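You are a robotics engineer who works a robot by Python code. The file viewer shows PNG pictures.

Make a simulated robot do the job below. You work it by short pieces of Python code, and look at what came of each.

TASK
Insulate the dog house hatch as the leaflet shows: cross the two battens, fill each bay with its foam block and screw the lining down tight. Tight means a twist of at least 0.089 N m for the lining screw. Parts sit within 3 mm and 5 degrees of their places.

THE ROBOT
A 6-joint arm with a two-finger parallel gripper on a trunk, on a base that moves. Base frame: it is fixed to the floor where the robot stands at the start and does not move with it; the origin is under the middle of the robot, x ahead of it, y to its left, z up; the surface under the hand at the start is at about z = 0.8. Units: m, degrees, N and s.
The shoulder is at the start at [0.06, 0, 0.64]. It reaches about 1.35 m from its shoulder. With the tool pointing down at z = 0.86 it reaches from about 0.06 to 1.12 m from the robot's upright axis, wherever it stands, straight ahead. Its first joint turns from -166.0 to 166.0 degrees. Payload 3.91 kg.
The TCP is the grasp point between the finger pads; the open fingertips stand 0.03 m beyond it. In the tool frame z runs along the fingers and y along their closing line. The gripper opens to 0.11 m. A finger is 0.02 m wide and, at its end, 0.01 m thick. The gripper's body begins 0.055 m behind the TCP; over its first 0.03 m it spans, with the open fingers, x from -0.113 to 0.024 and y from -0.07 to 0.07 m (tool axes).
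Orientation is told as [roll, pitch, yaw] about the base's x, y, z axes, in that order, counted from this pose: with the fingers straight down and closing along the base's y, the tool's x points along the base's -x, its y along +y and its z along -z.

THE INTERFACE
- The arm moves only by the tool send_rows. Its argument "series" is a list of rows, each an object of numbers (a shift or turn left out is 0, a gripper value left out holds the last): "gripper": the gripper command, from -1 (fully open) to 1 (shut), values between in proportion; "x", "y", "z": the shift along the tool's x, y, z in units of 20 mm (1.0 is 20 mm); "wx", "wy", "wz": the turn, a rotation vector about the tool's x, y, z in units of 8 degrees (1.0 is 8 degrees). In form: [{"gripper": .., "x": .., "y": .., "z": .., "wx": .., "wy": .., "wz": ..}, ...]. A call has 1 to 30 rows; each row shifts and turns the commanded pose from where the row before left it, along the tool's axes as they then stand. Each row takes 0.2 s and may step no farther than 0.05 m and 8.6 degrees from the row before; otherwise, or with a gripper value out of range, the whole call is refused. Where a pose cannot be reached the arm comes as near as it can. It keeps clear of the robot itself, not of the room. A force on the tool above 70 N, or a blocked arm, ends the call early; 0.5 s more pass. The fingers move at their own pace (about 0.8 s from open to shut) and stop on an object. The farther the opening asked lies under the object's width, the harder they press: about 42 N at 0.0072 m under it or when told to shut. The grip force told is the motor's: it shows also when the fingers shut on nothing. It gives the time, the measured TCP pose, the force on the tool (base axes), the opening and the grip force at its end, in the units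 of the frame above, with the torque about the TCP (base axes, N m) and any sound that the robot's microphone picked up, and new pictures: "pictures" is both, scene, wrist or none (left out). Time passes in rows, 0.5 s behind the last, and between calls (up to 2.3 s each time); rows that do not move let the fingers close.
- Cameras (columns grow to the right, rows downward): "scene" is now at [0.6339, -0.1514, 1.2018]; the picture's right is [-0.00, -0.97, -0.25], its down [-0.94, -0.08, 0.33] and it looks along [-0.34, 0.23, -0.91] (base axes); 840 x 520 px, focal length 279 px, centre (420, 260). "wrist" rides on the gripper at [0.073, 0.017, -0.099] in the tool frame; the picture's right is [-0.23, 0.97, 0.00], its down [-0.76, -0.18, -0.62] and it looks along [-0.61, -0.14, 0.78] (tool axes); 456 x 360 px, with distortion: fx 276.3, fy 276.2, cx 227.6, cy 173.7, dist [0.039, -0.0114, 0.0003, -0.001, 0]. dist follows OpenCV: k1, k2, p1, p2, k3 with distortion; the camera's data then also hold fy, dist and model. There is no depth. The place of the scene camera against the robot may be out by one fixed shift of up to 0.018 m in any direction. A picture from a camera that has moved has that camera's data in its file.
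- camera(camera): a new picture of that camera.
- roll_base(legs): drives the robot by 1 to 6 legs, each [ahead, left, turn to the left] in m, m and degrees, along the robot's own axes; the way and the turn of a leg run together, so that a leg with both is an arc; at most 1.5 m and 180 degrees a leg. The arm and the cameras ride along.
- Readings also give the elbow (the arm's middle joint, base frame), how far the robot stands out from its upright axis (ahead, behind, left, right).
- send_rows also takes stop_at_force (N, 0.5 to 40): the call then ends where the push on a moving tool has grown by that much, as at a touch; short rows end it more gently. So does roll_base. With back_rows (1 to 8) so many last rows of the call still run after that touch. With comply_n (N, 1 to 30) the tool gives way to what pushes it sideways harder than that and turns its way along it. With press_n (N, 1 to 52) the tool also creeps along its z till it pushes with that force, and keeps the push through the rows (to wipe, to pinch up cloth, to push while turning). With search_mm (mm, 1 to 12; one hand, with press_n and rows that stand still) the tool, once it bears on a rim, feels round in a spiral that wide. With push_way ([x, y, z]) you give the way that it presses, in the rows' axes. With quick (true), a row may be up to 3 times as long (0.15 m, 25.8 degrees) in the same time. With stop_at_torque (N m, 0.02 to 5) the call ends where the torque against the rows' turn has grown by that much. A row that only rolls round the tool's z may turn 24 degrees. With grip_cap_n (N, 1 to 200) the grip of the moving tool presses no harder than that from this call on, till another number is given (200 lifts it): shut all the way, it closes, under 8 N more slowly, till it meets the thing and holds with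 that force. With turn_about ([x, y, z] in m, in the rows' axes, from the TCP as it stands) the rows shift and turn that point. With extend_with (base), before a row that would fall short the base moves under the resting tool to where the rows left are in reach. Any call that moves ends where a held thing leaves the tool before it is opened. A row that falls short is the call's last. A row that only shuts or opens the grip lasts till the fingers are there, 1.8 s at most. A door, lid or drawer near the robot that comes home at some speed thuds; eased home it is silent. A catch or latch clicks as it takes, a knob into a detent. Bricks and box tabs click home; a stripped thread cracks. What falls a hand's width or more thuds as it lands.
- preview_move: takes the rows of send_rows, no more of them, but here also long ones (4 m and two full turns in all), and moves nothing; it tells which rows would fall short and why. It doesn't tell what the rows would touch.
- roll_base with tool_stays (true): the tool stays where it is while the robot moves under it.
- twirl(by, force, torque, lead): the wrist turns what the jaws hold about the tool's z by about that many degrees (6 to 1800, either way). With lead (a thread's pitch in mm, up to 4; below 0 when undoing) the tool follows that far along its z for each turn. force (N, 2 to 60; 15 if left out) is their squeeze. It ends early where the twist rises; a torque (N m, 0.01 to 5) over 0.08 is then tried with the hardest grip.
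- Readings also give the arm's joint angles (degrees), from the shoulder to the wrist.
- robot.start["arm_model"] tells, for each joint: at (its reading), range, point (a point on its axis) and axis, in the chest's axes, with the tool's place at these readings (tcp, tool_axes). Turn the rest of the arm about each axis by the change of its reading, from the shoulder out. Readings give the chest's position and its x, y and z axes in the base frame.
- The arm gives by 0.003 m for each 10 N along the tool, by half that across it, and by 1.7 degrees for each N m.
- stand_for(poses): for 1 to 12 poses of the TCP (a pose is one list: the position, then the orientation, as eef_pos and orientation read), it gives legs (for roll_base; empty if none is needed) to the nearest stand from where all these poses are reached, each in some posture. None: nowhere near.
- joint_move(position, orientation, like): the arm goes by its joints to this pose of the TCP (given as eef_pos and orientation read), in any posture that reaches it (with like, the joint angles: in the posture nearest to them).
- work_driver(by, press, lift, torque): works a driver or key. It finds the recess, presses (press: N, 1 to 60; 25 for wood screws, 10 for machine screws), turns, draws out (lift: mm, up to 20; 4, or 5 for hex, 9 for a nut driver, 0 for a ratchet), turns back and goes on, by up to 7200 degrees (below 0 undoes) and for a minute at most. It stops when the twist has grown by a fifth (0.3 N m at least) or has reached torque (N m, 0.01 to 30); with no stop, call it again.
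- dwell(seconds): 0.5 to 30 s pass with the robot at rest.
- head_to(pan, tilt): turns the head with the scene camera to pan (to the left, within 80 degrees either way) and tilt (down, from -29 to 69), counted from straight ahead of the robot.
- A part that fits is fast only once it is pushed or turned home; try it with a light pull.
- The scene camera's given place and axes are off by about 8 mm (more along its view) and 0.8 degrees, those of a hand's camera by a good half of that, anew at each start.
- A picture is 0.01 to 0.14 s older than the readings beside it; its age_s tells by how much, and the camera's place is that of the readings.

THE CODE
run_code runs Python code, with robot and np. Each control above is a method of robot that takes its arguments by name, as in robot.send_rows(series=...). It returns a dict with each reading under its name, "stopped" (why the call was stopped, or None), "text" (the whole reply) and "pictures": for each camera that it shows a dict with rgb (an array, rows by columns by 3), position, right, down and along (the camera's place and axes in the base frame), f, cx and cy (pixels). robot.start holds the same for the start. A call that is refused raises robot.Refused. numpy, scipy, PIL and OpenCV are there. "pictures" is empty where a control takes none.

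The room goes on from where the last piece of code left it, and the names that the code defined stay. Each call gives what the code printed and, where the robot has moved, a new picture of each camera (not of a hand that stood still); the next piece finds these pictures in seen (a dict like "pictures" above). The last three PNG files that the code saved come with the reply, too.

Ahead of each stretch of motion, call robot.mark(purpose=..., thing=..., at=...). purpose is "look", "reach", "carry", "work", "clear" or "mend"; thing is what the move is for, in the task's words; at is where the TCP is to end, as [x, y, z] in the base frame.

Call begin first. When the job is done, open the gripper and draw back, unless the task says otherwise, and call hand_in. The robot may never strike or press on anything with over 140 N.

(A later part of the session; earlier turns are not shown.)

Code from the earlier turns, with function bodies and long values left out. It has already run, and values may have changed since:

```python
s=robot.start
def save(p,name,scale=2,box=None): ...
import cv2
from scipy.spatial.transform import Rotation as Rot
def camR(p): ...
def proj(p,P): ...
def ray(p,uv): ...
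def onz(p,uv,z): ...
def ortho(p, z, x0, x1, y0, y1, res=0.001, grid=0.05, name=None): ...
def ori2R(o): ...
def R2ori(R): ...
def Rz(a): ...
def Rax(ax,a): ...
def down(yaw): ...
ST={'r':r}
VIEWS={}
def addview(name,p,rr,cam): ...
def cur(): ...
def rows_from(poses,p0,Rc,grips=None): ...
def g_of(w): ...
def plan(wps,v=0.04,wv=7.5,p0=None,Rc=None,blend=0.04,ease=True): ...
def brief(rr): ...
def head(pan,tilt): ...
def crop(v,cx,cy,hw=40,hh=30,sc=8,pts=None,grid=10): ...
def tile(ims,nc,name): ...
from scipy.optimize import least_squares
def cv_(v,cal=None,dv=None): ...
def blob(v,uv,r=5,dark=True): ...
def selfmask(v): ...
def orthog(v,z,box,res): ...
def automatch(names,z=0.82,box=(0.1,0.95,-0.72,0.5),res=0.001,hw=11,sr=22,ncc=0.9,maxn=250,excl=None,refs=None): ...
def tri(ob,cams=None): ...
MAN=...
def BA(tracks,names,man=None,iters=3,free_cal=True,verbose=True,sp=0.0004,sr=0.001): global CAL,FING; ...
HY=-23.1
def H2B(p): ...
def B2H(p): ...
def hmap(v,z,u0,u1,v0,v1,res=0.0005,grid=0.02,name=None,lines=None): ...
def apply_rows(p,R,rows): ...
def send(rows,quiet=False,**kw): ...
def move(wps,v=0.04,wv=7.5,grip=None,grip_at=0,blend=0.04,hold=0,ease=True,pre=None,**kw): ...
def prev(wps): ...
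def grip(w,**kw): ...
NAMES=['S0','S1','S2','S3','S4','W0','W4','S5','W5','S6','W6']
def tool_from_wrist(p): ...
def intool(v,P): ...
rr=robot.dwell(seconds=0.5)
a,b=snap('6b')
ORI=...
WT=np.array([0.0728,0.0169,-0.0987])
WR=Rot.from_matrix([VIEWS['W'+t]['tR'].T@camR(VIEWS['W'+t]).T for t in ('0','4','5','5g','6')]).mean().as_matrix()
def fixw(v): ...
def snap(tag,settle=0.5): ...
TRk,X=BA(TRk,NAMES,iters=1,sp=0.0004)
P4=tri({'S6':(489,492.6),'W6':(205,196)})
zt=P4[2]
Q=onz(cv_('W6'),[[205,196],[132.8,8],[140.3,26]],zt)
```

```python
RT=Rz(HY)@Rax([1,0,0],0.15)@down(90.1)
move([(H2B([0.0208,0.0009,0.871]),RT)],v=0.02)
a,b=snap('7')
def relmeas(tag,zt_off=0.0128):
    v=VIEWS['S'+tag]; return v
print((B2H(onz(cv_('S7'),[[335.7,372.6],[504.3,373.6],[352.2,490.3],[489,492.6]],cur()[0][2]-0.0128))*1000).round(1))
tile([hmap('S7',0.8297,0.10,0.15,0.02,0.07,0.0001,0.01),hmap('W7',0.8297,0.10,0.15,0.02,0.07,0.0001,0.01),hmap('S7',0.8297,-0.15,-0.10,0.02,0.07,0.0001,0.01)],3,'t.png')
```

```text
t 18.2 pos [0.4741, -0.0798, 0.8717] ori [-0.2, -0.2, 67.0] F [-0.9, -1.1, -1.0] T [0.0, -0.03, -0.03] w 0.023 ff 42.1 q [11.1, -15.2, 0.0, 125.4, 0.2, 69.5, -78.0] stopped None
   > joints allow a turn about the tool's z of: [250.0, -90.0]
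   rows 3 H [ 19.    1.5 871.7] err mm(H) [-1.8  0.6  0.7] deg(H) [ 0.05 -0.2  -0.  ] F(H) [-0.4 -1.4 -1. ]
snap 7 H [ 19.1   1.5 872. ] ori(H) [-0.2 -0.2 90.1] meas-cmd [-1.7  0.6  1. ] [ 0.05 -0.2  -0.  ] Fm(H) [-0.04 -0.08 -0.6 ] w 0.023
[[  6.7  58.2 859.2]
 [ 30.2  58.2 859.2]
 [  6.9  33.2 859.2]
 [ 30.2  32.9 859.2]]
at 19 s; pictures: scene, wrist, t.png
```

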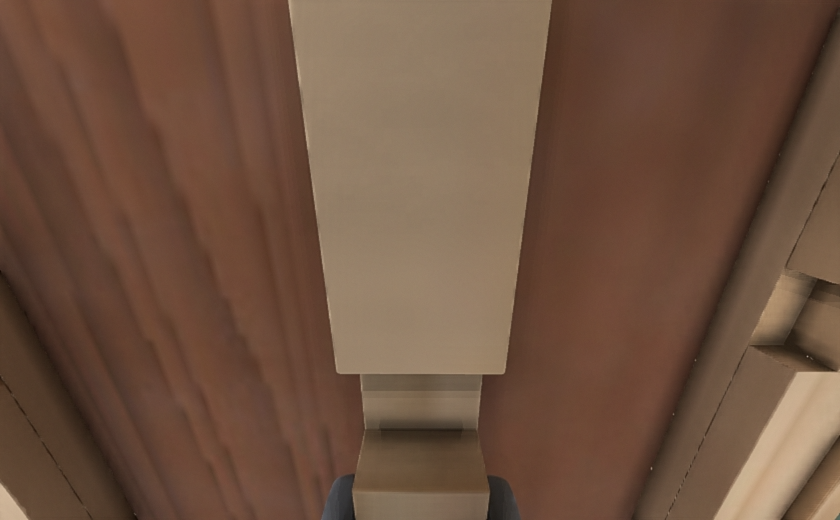

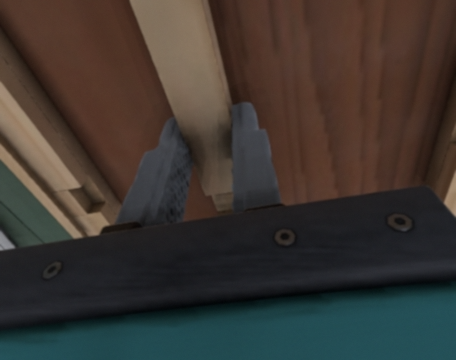

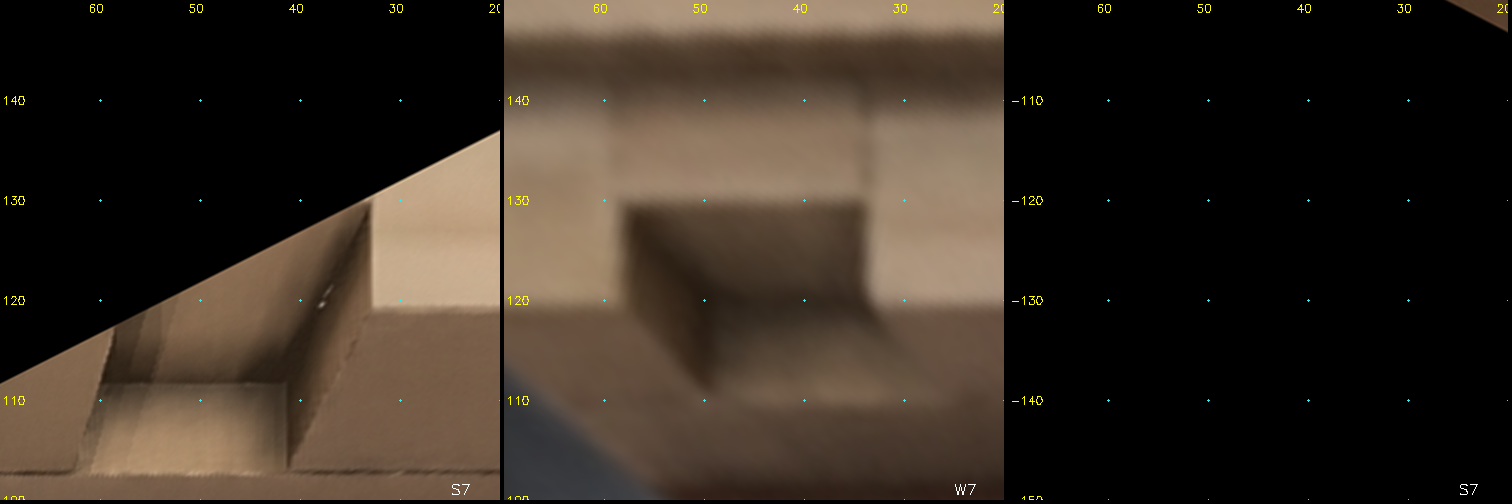

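```python
move([(H2B([0.0219,0.0007,0.864]),RT),(H2B([0.0219,0.0007,0.840]),RT)],v=0.005,stop_at_force=7,blend=0.002)
a,b=snap('8')
```

```text
t 20.5 pos [0.4755, -0.0814, 0.8415] ori [-0.2, -0.2, 67.0] F [-1.6, 2.2, 1.8] T [0.41, -0.08, 0.16] w 0.023 ff 41.6 q [11.2, -14.1, 0.0, 127.8, 0.2, 66.1, -78.2] stopped None
   > joints allow a turn about the tool's z of: [250.0, -90.0]
   rows 8 H [ 21.    0.6 841.5] err mm(H) [-0.9 -0.1  1.5] deg(H) [ 0.05 -0.2  -0.  ] F(H) [-2.3  1.4  1.8]
snap 8 H [ 21.    0.5 841.5] ori(H) [-0.1 -0.2 90.2] meas-cmd [-0.9 -0.2  1.5] [ 0.05 -0.1   0.1 ] Fm(H) [-2.94 -0.34  2.52] w 0.023
at 21 s; pictures: scene, wrist
```

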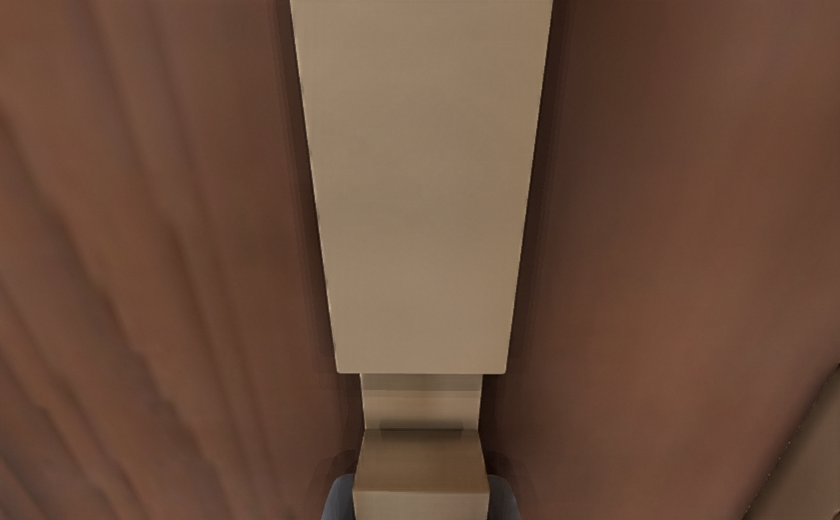

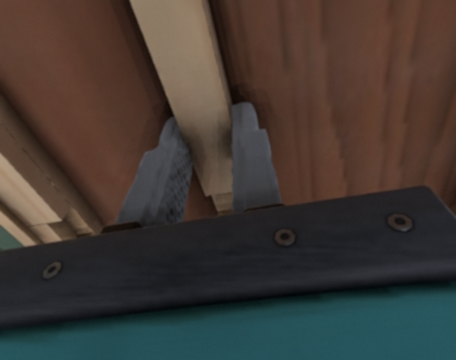

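```python
robot.mark(purpose="work",thing="long batten",at=H2B([0.0205,0.0005,0.841]).round(4).tolist())
move([(H2B([0.0212,0.0007,0.835]),RT)],v=0.003,stop_at_force=14)
tile([hmap(n,0.824,0.42,0.53,-0.46,-0.14,0.00025) for n in ('S3','S1','W0')],1,'t.png')
```

```text
t 21.8 pos [0.4755, -0.0815, 0.8415] ori [-0.2, -0.2, 67.1] F [0.8, 2.2, 12.1] T [0.04, 0.04, -0.01] w 0.023 ff 42.0 q [11.2, -14.0, 0.0, 127.8, 0.2, 66.1, -78.3] stopped None
   > joints allow a turn about the tool's z of: [250.0, -90.0]
   rows 3 H [ 21.    0.5 841.5] err mm(H) [-0.2 -0.2  6.5] deg(H) [ 0.05 -0.2   0.1 ] F(H) [-0.1  2.3 12.1]
at 22 s; pictures: scene, wrist, t.png
```

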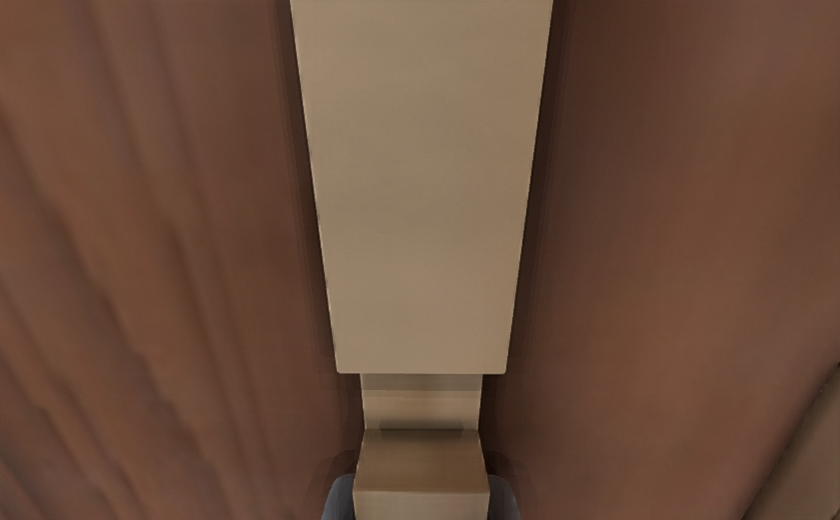

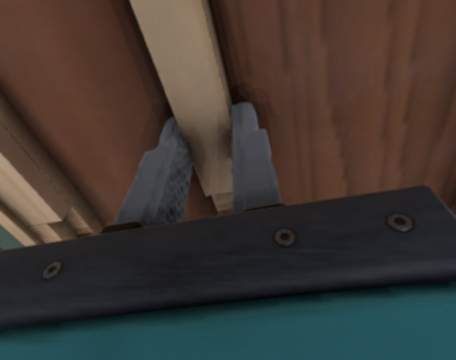

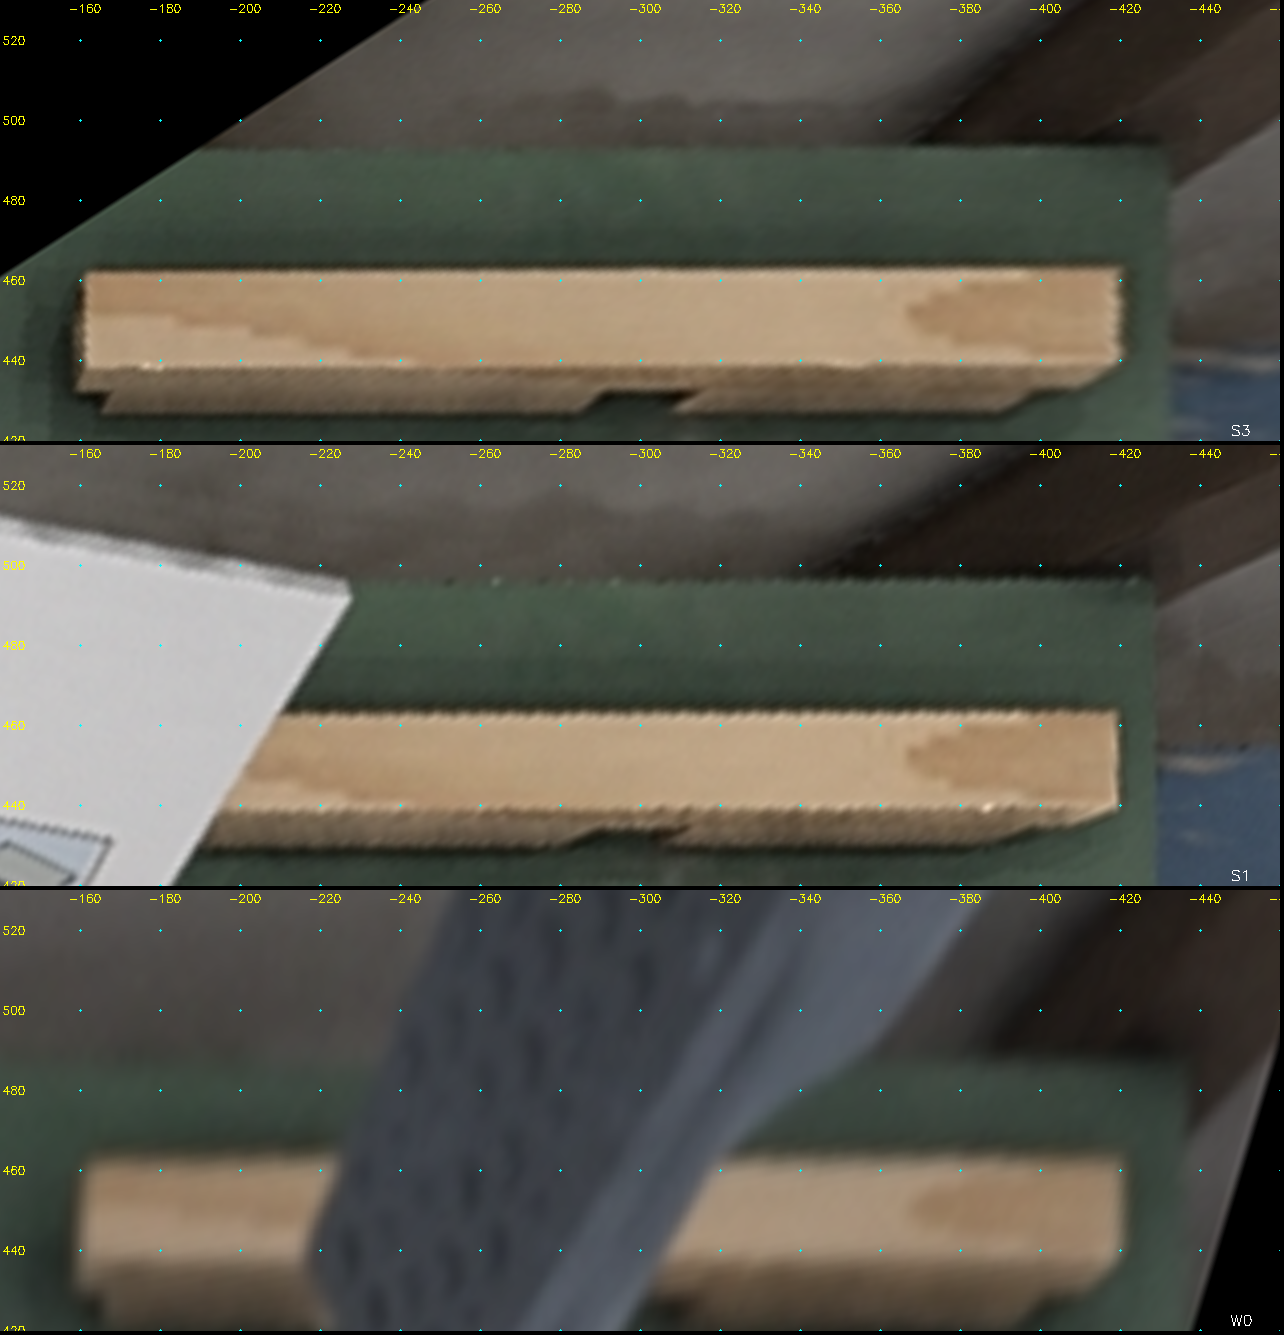

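```python
XH=B2H(X); m=(XH[:,2]>0.85)&(XH[:,0]>0.2)&(XH[:,1]>-0.1)&(XH[:,1]<0.3)
Lp=XH[m]; 
for _ in range(3):
    c0=Lp.mean(0); nL=np.linalg.svd(Lp-c0)[2][2]; d=np.abs((Lp-c0)@nL); Lp=Lp[d<max(0.002,np.percentile(d,75))]
print(m.sum(),c0,nL)
def onplane(v,uv,cH,nH):
    c=cv_(v); d=ray(c,uv)@Rz(HY); o=B2H(c['position']); t=((np.asarray(cH)-o)@nH)/(d@nH); return o+d*t[:,None]
print(onplane('S1',[[630,260],[448,398],[226,236],[146,0]],c0,nL))
print('edge',B2H(onz(cv_('S0'),[[178,248],[620,488],[690,442]],0.7995)),B2H(onz(cv_('S3'),[[560,97],[425,420]],0.7995)))
tile([crop('S0',200,150,120,110,4,grid=20),crop('S2',450,250,110,100,4,grid=20),crop('S1',100,400,110,120,4,grid=20),crop('S2',385,215,110,120,4,grid=20)],2,'t.png')
```

```text
15 [0.2819 0.0881 0.876 ] [ 0.9    -0.1558 -0.4072]
[[ 0.3498 -0.071   1.087 ]
 [ 0.2064 -0.0615  0.7664]
 [ 0.2909  0.3724  0.787 ]
 [ 0.4077  0.2789  1.0811]]
edge [[-0.2087  0.5242  0.7995]
 [-0.2048 -0.4499  0.7995]
 [-0.0519 -0.457   0.7995]] [[ 0.5097 -0.45    0.7995]
 [-0.1973 -0.4644  0.7995]]
at 22 s; pictures: t.png
```

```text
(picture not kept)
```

```python
AM=s['arm_model']; JI=[0,1,3,4,5,6]
Aat=np.array(AM['at'])[JI]; Apt=np.array(AM['point'])[JI]; Aax=np.array(AM['axis'])[JI]; Arg=np.array(AM['range'])[JI]
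Aax=Aax/np.linalg.norm(Aax,axis=1,keepdims=True)
def chest(rr=None):
    rr=rr or ST['r']; U,_,Vt=np.linalg.svd(np.array(rr['chest axes']).T); return np.array(rr['chest position']),U@Vt
def fk(q,ch=None):
    cp,cR=ch or chest(); R=cR.copy(); t=cp.copy(); pts=[]
    for i in range(6):
        pts.append(R@Apt[i]+t); Ri=Rot.from_rotvec(Aax[i]*np.radians(q[i]-Aat[i])).as_matrix()
        t=t+R@(Apt[i]-Ri@Apt[i]); R=R@Ri
    U,_,Vt=np.linalg.svd(np.array(AM['tool_axes']).T)
    return R@np.array(AM['tcp'])+t,R@U@Vt,np.array(pts)
def qnow(): return np.array(ST['r']['joint angles'])[JI]
def ik(p,R,q0=None,ch=None):
    q0=qnow() if q0 is None else q0; ch=ch or chest()
    def f(q):
        a,b,_=fk(q,ch); return np.r_[(a-p)*1000,Rot.from_matrix(b@R.T).as_rotvec()*300]
    o=least_squares(f,np.clip(q0,Arg[:,0]+0.01,Arg[:,1]-0.01),bounds=(Arg[:,0],Arg[:,1]),max_nfev=60)
    return o.x,np.linalg.norm(o.fun)
print(fk(qnow())[0],cur()[0])
def edgeclear(q,ch=None):
    pts=B2H(fk(q,ch)[2]); best=9
    for a,b in((pts[1],pts[2]),(pts[2],pts[3]),(pts[3],pts[4])):
        S=a+np.linspace(0,1,60)[:,None]*(b-a)
        best=min(best,np.hypot(np.maximum(-0.207-S[:,0],0),np.maximum(S[:,2]-0.8,0)).min())
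    return best
for z in (0.95,0.837):
    q,e=ik(H2B([0.451,-0.275,z]),down(HY-90),np.array([35,30,70,0,80,75.])); print(q.round(1),e,edgeclear(q),B2H(fk(q)[2]).round(3))
tile([crop('S0',410,440,90,80,5,pts=proj(cv_('S0'),[[0.06,0,0.64],[0.062,-0.001,0.8],[0.062,-0.001,0.9]])),crop('S3',215,470,90,60,5,pts=proj(cv_('S3'),[[0.06,0,0.64],[0.062,-0.001,0.8],[0.062,-0.001,0.9]]))],2,'t.png')
```

```text
[ 0.4722 -0.0804  0.8428] [ 0.4755 -0.0815  0.8415]
[35.6 27.8 65.8 -0.  86.5 77.5] 3.500360068018828e-13 0.0754668684162644 [[-0.394 -0.087  0.489]
 [-0.394 -0.087  0.639]
 [-0.085 -0.156  1.142]
 [ 0.088 -0.195  1.178]
 [ 0.451 -0.275  1.155]
 [ 0.451 -0.275  1.085]]
[35.6 28.8 76.2 -0.  75.2 77.5] 3.5893970709205895e-12 0.07163064750548995 [[-0.394 -0.087  0.489]
 [-0.394 -0.087  0.639]
 [-0.077 -0.158  1.137]
 [ 0.1   -0.197  1.137]
 [ 0.451 -0.275  1.042]
 [ 0.451 -0.275  0.972]]
at 22 s; pictures: t.png
```

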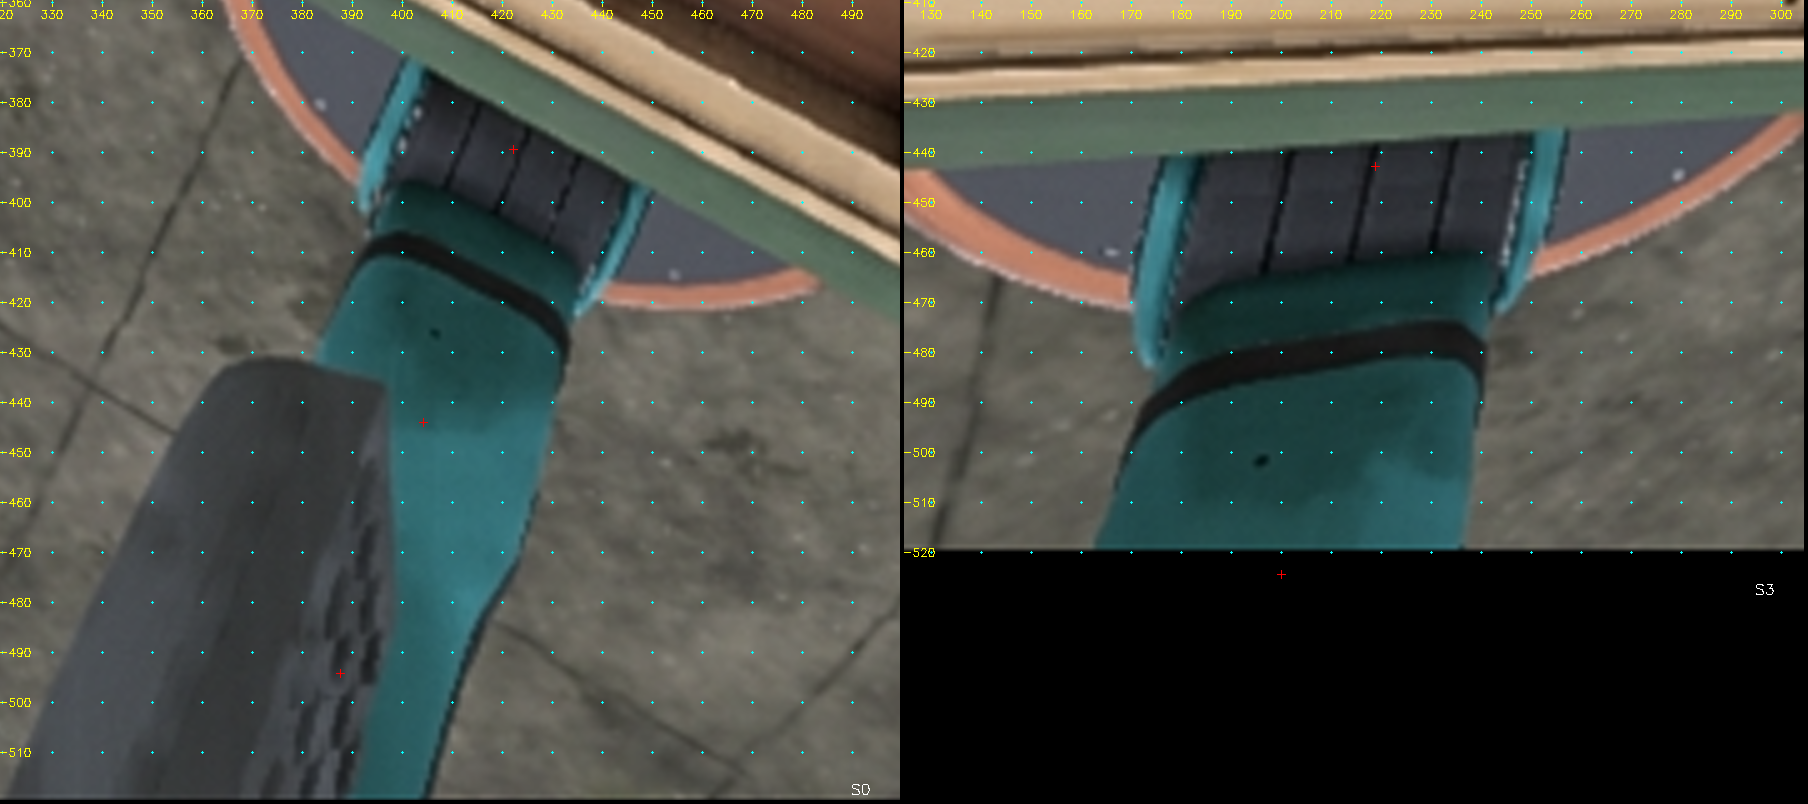

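```python
robot.mark(purpose="clear",thing="long batten",at=H2B([0.06,-0.12,0.97]).round(4).tolist())
p0,Rc=ST['cmd']
send([{'z':-0.22,'gripper':g_of(0.05)},{'x':0.0}],quiet=True)
move([(H2B([0.021,0.0,0.90]),down(HY+90)),(H2B([0.06,-0.12,0.97]),down(HY+35))])
a,b=snap('9')
save(a,'s.png',1.5)
```

```text
t 25.3 pos [0.461, -0.2063, 0.9718] ori [-0.1, -0.1, 12.1] F [0.5, 0.5, 0.2] T [-0.02, 0.02, 0.0] w 0.0502 ff 0.2 q [27.4, -13.9, 0.0, 113.8, 0.1, 79.9, -39.5] stopped None
   > joints allow a turn about the tool's z of: [210.0, -130.0]
   rows 11 H [  56.6 -120.   971.8] err mm(H) [-3.4 -0.   1.8] deg(H) [-0.02 -0.14  0.2 ] F(H) [0.3 0.7 0.2]
snap 9 H [  56.6 -119.9  971.7] ori(H) [-0.1 -0.1 35.3] meas-cmd [-3.4  0.1  1.7] [-0.02 -0.14  0.3 ] Fm(H) [-0.11  0.2   0.  ] w 0.0502
at 26 s; pictures: scene, wrist, s.png
```

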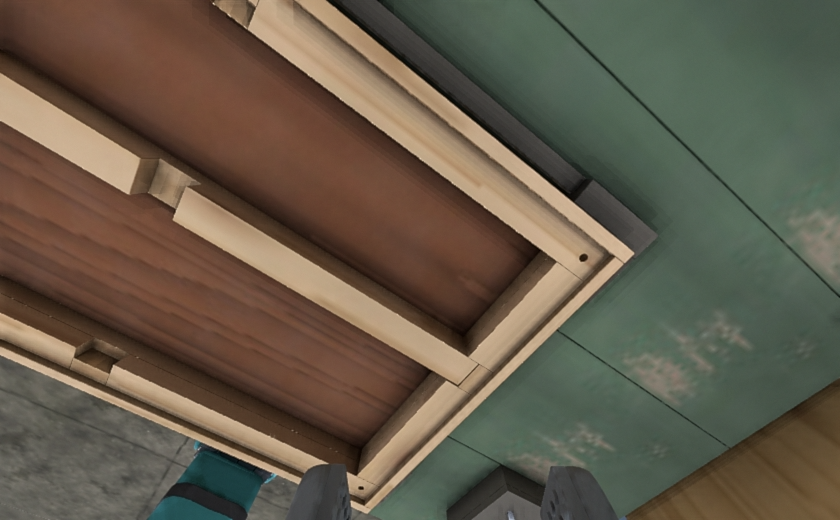

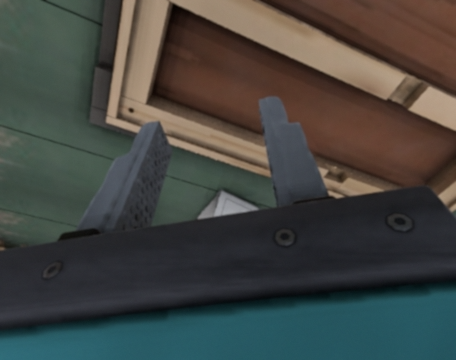

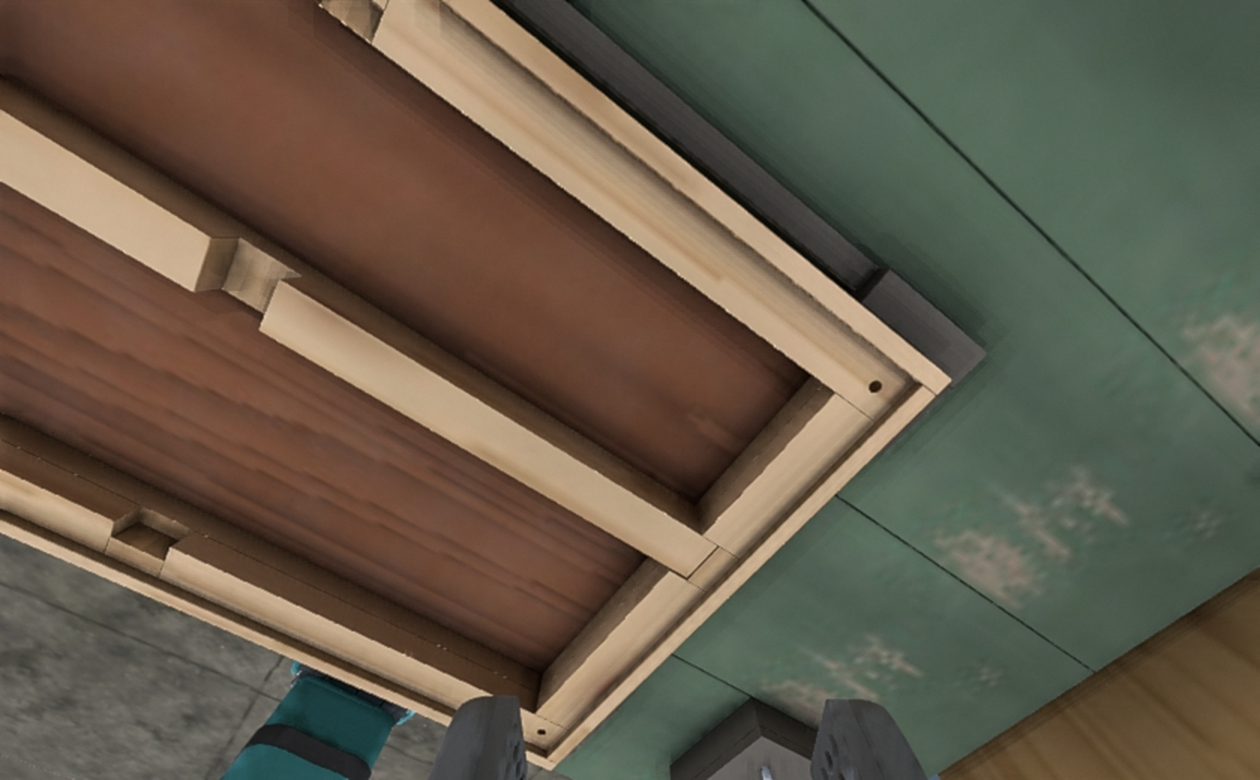

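```python
robot.mark(purpose="reach",thing="short batten",at=H2B([0.451,-0.275,0.837]).round(4).tolist())
pb=cur()[0]
rr=robot.roll_base(legs=[[-0.10,0,0]]); ST['r']=rr; brief(rr); print(rr['robot x, y, heading'],rr['chest position'],rr['chest axes'])
hd=rr['robot x, y, heading'][2]
ST['cmd']=(ST['cmd'][0]+cur()[0]-pb, Rz(hd)@ST['cmd'][1])
a,b=snap('10')
W=[(H2B([0.12,-0.24,0.97]),down(HY-15)),(H2B([0.33,-0.29,0.96]),down(HY-75)),(H2B([0.451,-0.275,0.94]),down(HY-90))]
prev(W+[(H2B([0.451,-0.275,0.837]),down(HY-90))])
q,e=ik(H2B([0.451,-0.275,0.837]),down(HY-90),np.array([35,30,70,0,80,75.])); print(q.round(1),e,edgeclear(q))
tile([hmap(n,0.8297,0.09,0.16,-0.21,-0.14,0.0002,0.01) for n in ('S9','W9','S10','W10')],4,'t.png')
```

```text
t 27.0 pos [0.3639, -0.2075, 0.9706] ori [-0.1, 0.0, 12.2] F [0.8, 0.2, 0.8] T [0.0, 0.04, -0.01] w 0.0502 ff 0.0 q [27.3, -13.8, 0.0, 113.8, 0.0, 79.9, -39.5] stopped None
[-0.1034, -0.0043, 0.6] [-0.0374, -0.0007, 0.6393] [[1.0, 0.0, -0.0022], [0.0, 1.0, 0.0004], [0.0022, -0.0004, 1.0]]
snap 10 H [ -33.4 -159.4  972.7] ori(H) [-0.1 -0.1 35.3] meas-cmd [-4.5 -0.1  3.8] [-0.02 -0.14 -0.3 ] Fm(H) [-0.14 -0.2  -0.18] w 0.0502
every row is in reach
[32.1 37.8 61.1 -0.  81.1 81. ] 2.820756386031153e-13 0.10011122174408382
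at 28 s; pictures: scene, wrist, t.png
```

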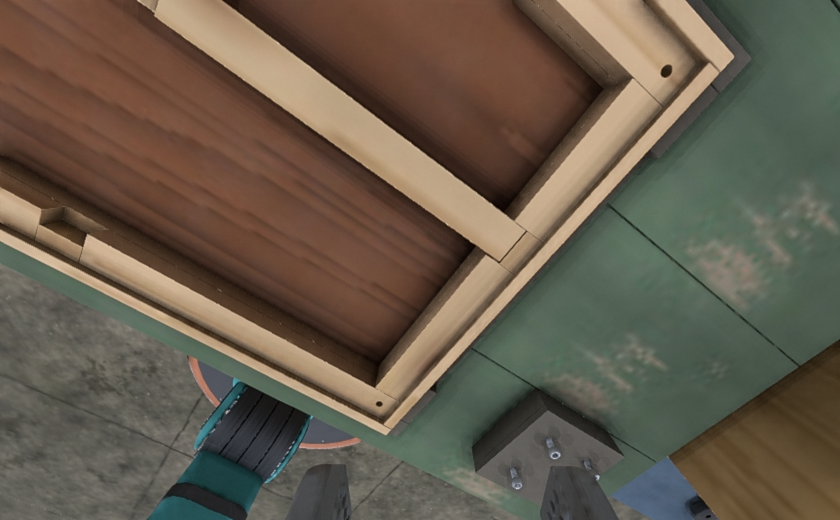

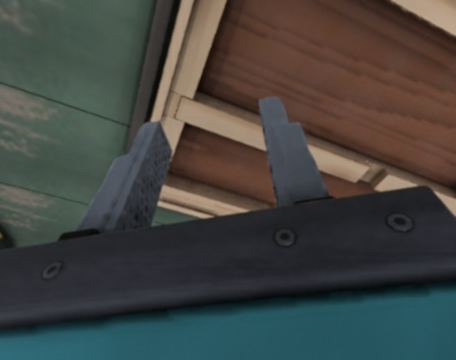

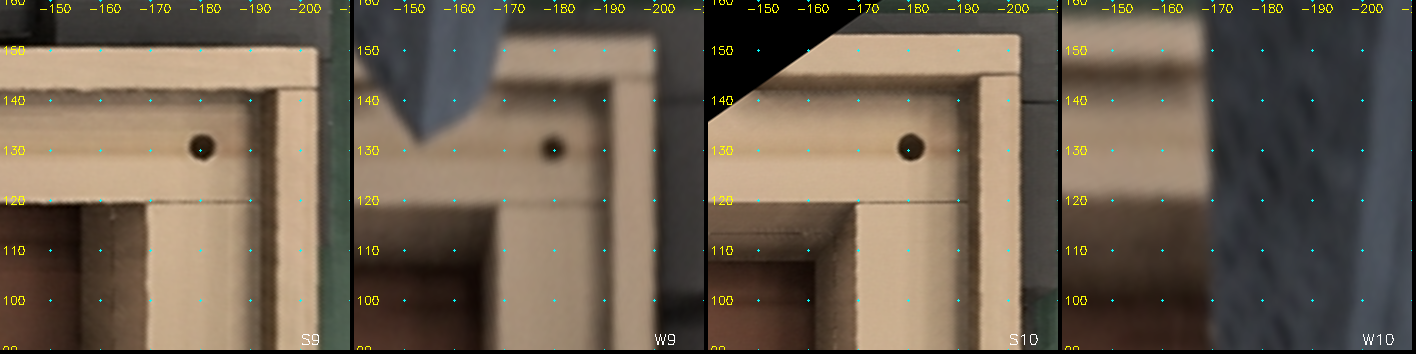

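```python
ST['cmd']=(cur()[0]-Rz(HY)@np.array([-0.002,0,0.001]), down(HY+35.2))
move(W,blend=0.06,grip=0.046)
a,b=snap('11')
tile([hmap(n,0.8237,0.42,0.49,-0.44,-0.14,0.00025,0.01) for n in ('S11','W11')],1,'t.png')
```

```text
t 31.9 pos [0.761, -0.5016, 0.9413] ori [0.0, -0.1, -113.1] F [-0.6, 1.5, 0.3] T [0.0, 0.0, -0.05] w 0.0461 ff 0.1 q [32.1, 36.8, 0.0, 51.3, -0.1, 91.5, 80.9] stopped None
   > joints allow a turn about the tool's z of: [90.0, -250.0]
   rows 19 H [ 448.4 -273.9  941.3] err mm(H) [-2.6  1.1  1.3] deg(H) [-0.1 -0.   0. ] F(H) [-1.1  1.1  0.3]
snap 11 H [ 448.7 -273.7  940.8] ori(H) [  0.   -0.1 -90. ] meas-cmd [-2.3  1.3  0.8] [-0.1  0.   0. ] Fm(H) [ 0.18 -0.34  0.44] w 0.0461
at 32 s; pictures: scene, wrist, t.png
```

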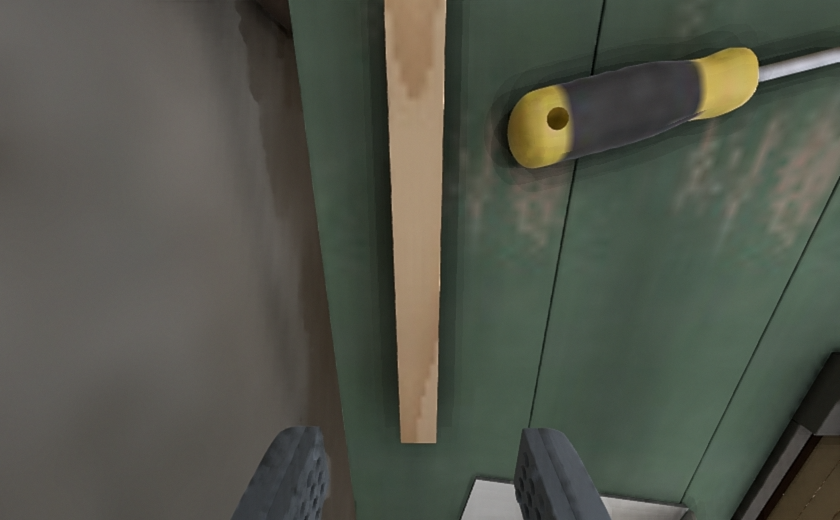

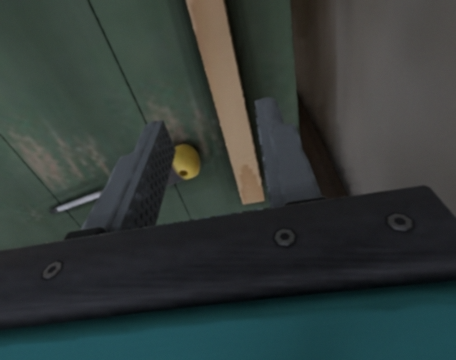

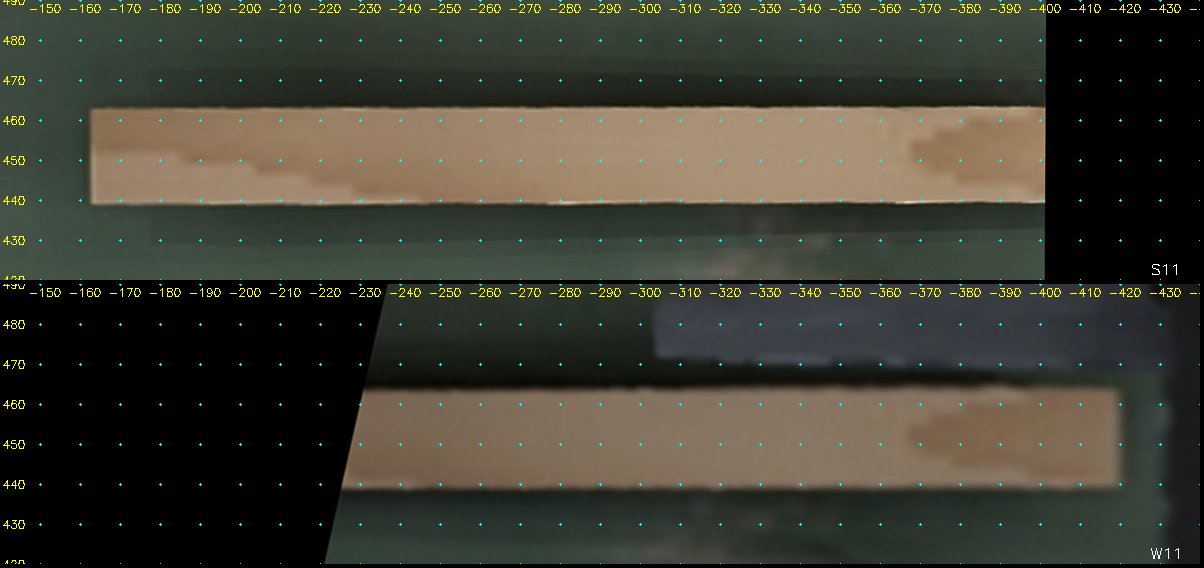

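```python
move([(H2B([0.4533,-0.2732,0.88]),down(HY-89.9)),(H2B([0.4533,-0.2732,0.8365]),down(HY-89.9))],v=0.03,blend=0.02)
a,b=snap('12')
print((B2H(onz(cv_('W12'),[[228,180]],0.8237))*1000).round(1))
tile([hmap(n,0.8237,0.42,0.49,-0.44,-0.14,0.00025,0.01) for n in ('S12','W12')],1,'t.png')
```

```text
t 34.4 pos [0.7637, -0.5027, 0.839] ori [0.0, -0.2, -113.2] F [-0.8, 0.3, -0.1] T [-0.03, 0.02, -0.03] w 0.0461 ff 0.1 q [32.0, 36.9, 0.0, 61.8, -0.1, 80.9, 81.1] stopped None
   > joints allow a turn about the tool's z of: [90.0, -250.0]
   rows 5 H [ 451.3 -273.9  839. ] err mm(H) [-2.  -0.7  2.5] deg(H) [-0.2  0.  -0.2] F(H) [-0.9 -0.  -0.1]
snap 12 H [ 451.4 -274.   838.9] ori(H) [  0.   -0.2 -90.1] meas-cmd [-1.9 -0.8  2.4] [-0.2 -0.  -0.2] Fm(H) [-0.04 -0.08 -0.14] w 0.0461
[[ 454.  -299.5  823.7]]
at 35 s; pictures: scene, wrist, t.png
```

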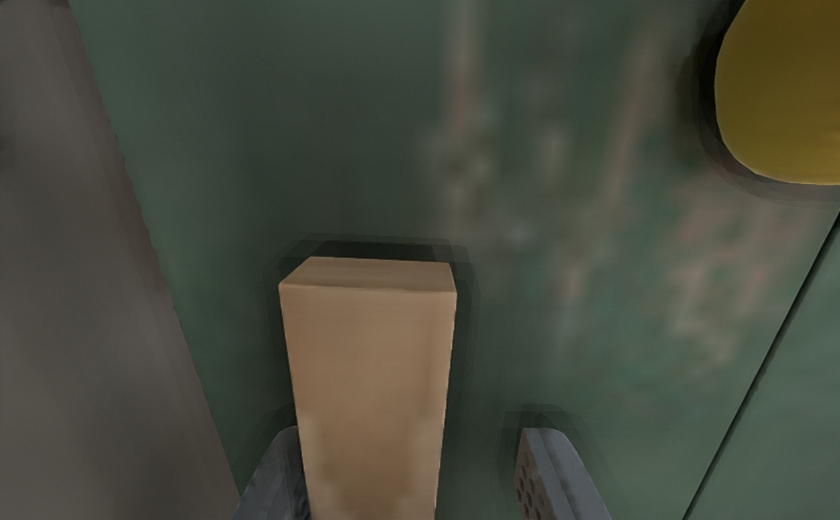

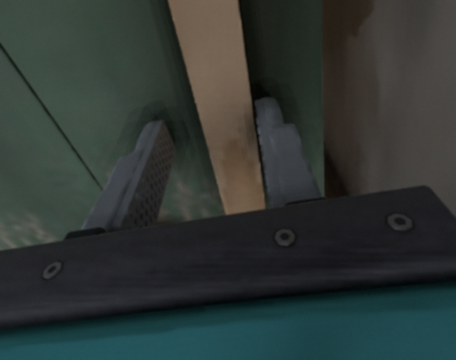

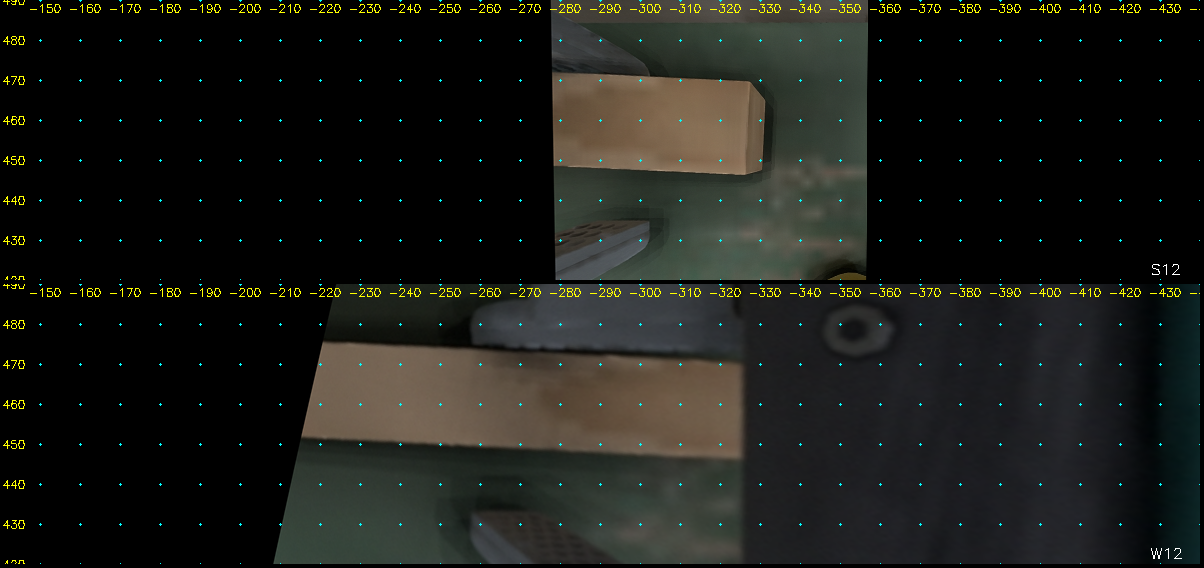

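```python
a,b=snap('13',1.0)
print('leaflet base',(B2H(onz(cv_('S11'),[[477,480],[690,508],[463,518]],0.802))*1000).round(1))
print('table edge',(B2H(onz(cv_('S11'),[[292,20],[354,490]],0.7995))*1000).round(1))
def edgepts(v,z,axis,at,lo,hi,res=0.0001,sign=0):
    """strongest colour edge along H axis (0:u,1:v) between lo,hi, at other coordinate 'at'"""
    c=cv_(v); t=np.arange(lo,hi,res); prof=0
    for o in (-0.001,-0.0005,0,0.0005,0.001):
        P=np.zeros((len(t),3)); P[:,axis]=t; P[:,1-axis]=at+o; P[:,2]=z
        uv=proj(c,H2B(P)).astype(np.float32)
        prof=prof+cv2.remap(c['rgb'].astype(np.float32),uv[None,:,0],uv[None,:,1],cv2.INTER_LINEAR)[0]
    from scipy.ndimage import gaussian_filter1d as gf
    g=gf(prof,3,axis=0,order=1); m=np.linalg.norm(g,axis=1) if sign==0 else sign*g.sum(1)
    k=m.argmax(); w=np.clip(m-0.6*m[k],0,None)*(np.abs(np.arange(len(t))-k)<12)
    return round(float((w*t).sum()/w.sum()*1000),2)
for v_,ats in (('S13',(-0.322,-0.305,-0.285)),('W13',(-0.32,-0.26+0.01,-0.225))):
    for at in ats: print(v_,at,edgepts(v_,0.8237,0,at,0.44,0.457,sign=1),edgepts(v_,0.8237,0,at,0.464,0.48,sign=-1))
tile([hmap(n,0.8237,0.42,0.49,-0.44,-0.14,0.00025,0.01) for n in ('S13','W13')],1,'t.png')
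```

```text
snap 13 H [ 451.4 -274.   838.9] ori(H) [  0.   -0.2 -90.1] meas-cmd [-1.9 -0.8  2.4] [-0.2 -0.  -0.2] Fm(H) [-0.   -0.02 -0.5 ] w 0.0461
leaflet base [[402.2 -90.1 802. ]
 [213.9 -56.1 802. ]
 [411.2 -38.8 802. ]]
table edge [[ 509.1 -404.2  799.5]
 [ 507.7  -71.6  799.5]]
S13 -0.322 446.59 470.01
S13 -0.305 447.36 470.85
S13 -0.285 448.31 471.73
W13 -0.32 446.65 470.67
W13 -0.25 450.05 474.28
W13 -0.225 451.31 475.42
at 36 s; pictures: scene, wrist, t.png
```

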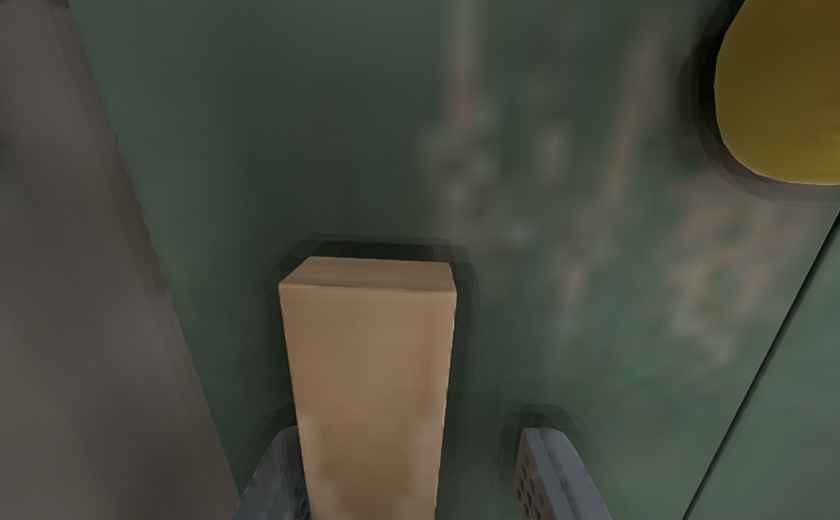

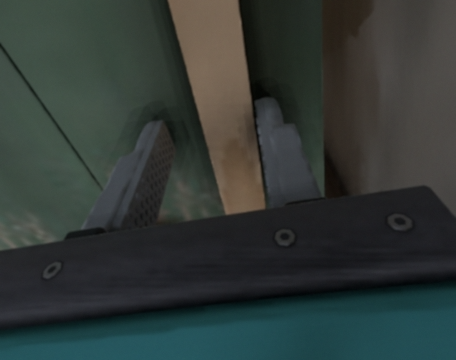

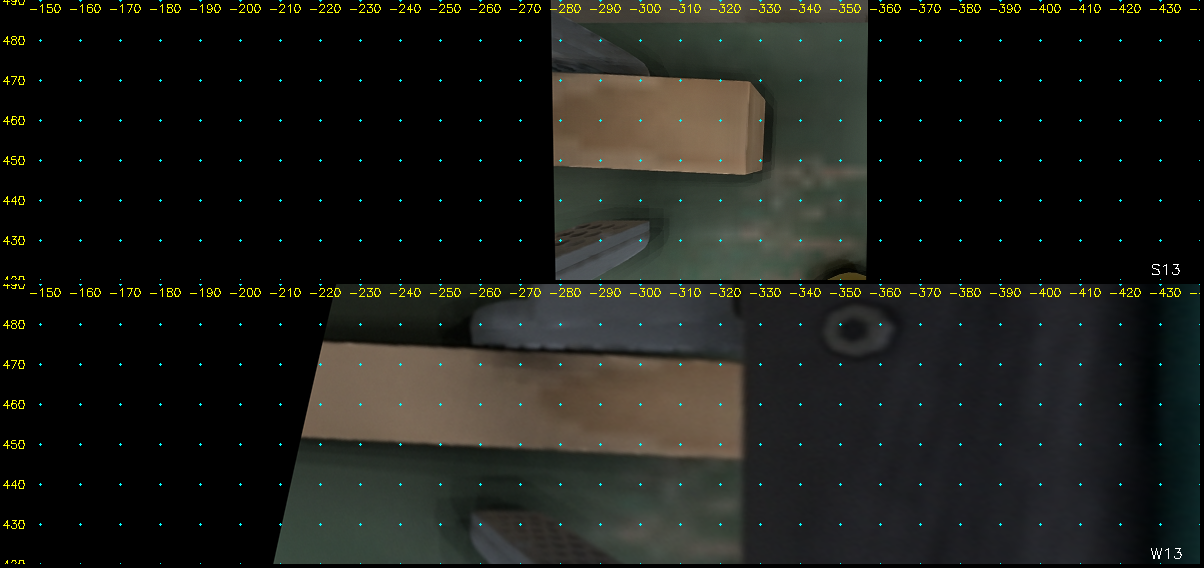

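```python
robot.mark(purpose="mend",thing="short batten",at=H2B([0.462,-0.252,0.838]).round(4).tolist())
move([(H2B([0.4642,-0.2512,0.8355]),down(HY-92.8))],v=0.015)
a,b=snap('14')
for v_,ats in (('S14',(-0.322,-0.30,-0.27)),('W14',(-0.30,-0.225,-0.205))):
    for at in ats: print(v_,at,edgepts(v_,0.8237,0,at,0.44,0.457,sign=1),edgepts(v_,0.8237,0,at,0.464,0.48,sign=-1))
```

```text
t 36.9 pos [0.783, -0.484, 0.8352] ori [0.3, 0.0, -115.8] F [0.6, 0.3, -0.2] T [0.01, 0.01, -0.02] w 0.0461 ff 0.1 q [30.5, 37.8, 0.0, 60.5, 0.0, 81.1, 85.3] stopped None
   > joints allow a turn about the tool's z of: [80.0, -250.0]
   rows 3 H [ 461.8 -249.1  835.2] err mm(H) [-2.4  2.1 -0.3] deg(H) [-0.01 -0.3   0.1 ] F(H) [ 0.4  0.5 -0.2]
snap 14 H [ 461.9 -249.2  835.5] ori(H) [  0.3   0.  -92.6] meas-cmd [-2.3  2.   0. ] [-0.01 -0.3   0.2 ] Fm(H) [-0.19  0.15 -0.11] w 0.0461
S14 -0.322 446.7 470.04
S14 -0.3 447.76 471.08
S14 -0.27 449.15 472.55
W14 -0.3 442.87 465.9
W14 -0.225 450.56 474.18
W14 -0.205 451.49 475.23
at 37 s; pictures: scene, wrist
```

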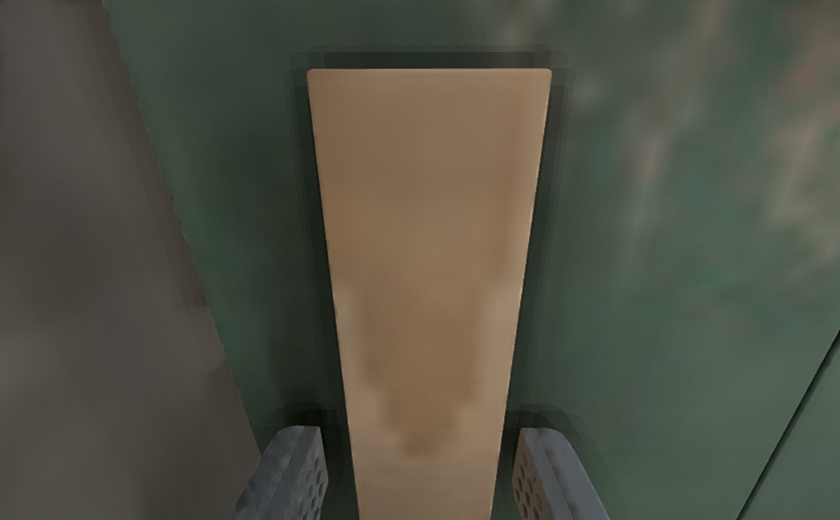

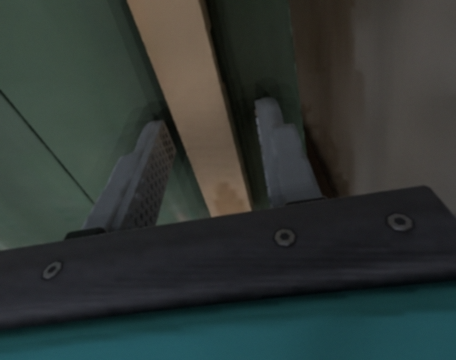

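```python
grip(0.0)
a,b=snap('14g',0)
robot.mark(purpose="carry",thing="short batten",at=H2B([0.051,0.0454,0.841]).round(4).tolist())
p0,Rc=ST['cmd']
RT=down(HY+0.1)
move([(p0+[0,0,0.03],Rc),(H2B([0.44,-0.305,0.905]),down(HY-88)),(H2B([0.29,-0.31,0.915]),down(HY-65)),(H2B([0.09,-0.22,0.915]),down(HY-20)),(H2B([0.053,-0.02,0.905]),RT),(H2B([0.053,0.0454,0.885]),RT)],blend=0.05)
a,b=snap('15')
tile([hmap(n,0.8297,0.0,0.16,-0.02,0.11,0.0002,0.01) for n in ('S15','W15')],2,'t.png')
```

```text
t 38.2 pos [0.7842, -0.484, 0.8363] ori [0.0, -0.1, -115.7] F [-0.9, 1.0, 0.0] T [0.02, -0.01, -0.02] w 0.023 ff 42.4 q [30.6, 37.8, 0.0, 60.4, 0.0, 81.3, 85.2] stopped None
   > mean force: [0.01, 0.12, 0.02]
   > joints allow a turn about the tool's z of: [80.0, -250.0]
snap 14g H [ 462.9 -248.6  836.3] ori(H) [  0.   -0.1 -92.6] meas-cmd [-1.3  2.6  0.8] [-0.1  0.   0.2] Fm(H) [-0.04  0.11  0.02] w 0.023
t 43.8 pos [0.5203, -0.0515, 0.8836] ori [0.1, -0.4, -22.7] F [-0.6, 0.2, -1.4] T [0.02, -0.02, 0.03] w 0.023 ff 42.1 q [5.3, -1.8, 0.0, 111.7, -0.1, 69.7, 17.5] stopped None
   > joints allow a turn about the tool's z of: [150.0, -190.0]
   rows 21 H [ 50.4  45.6 883.6] err mm(H) [-2.6  0.2 -1.4] deg(H) [ 0.1 -0.4  0.3] F(H) [-0.6 -0.1 -1.4]
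snap 15 H [ 50.4  45.8 883.3] ori(H) [ 0.1 -0.4  0.4] meas-cmd [-2.6  0.4 -1.7] [ 0.1 -0.4  0.3] Fm(H) [-0.11  0.43 -0.62] w 0.023
at 44 s; pictures: scene, wrist, t.png
```

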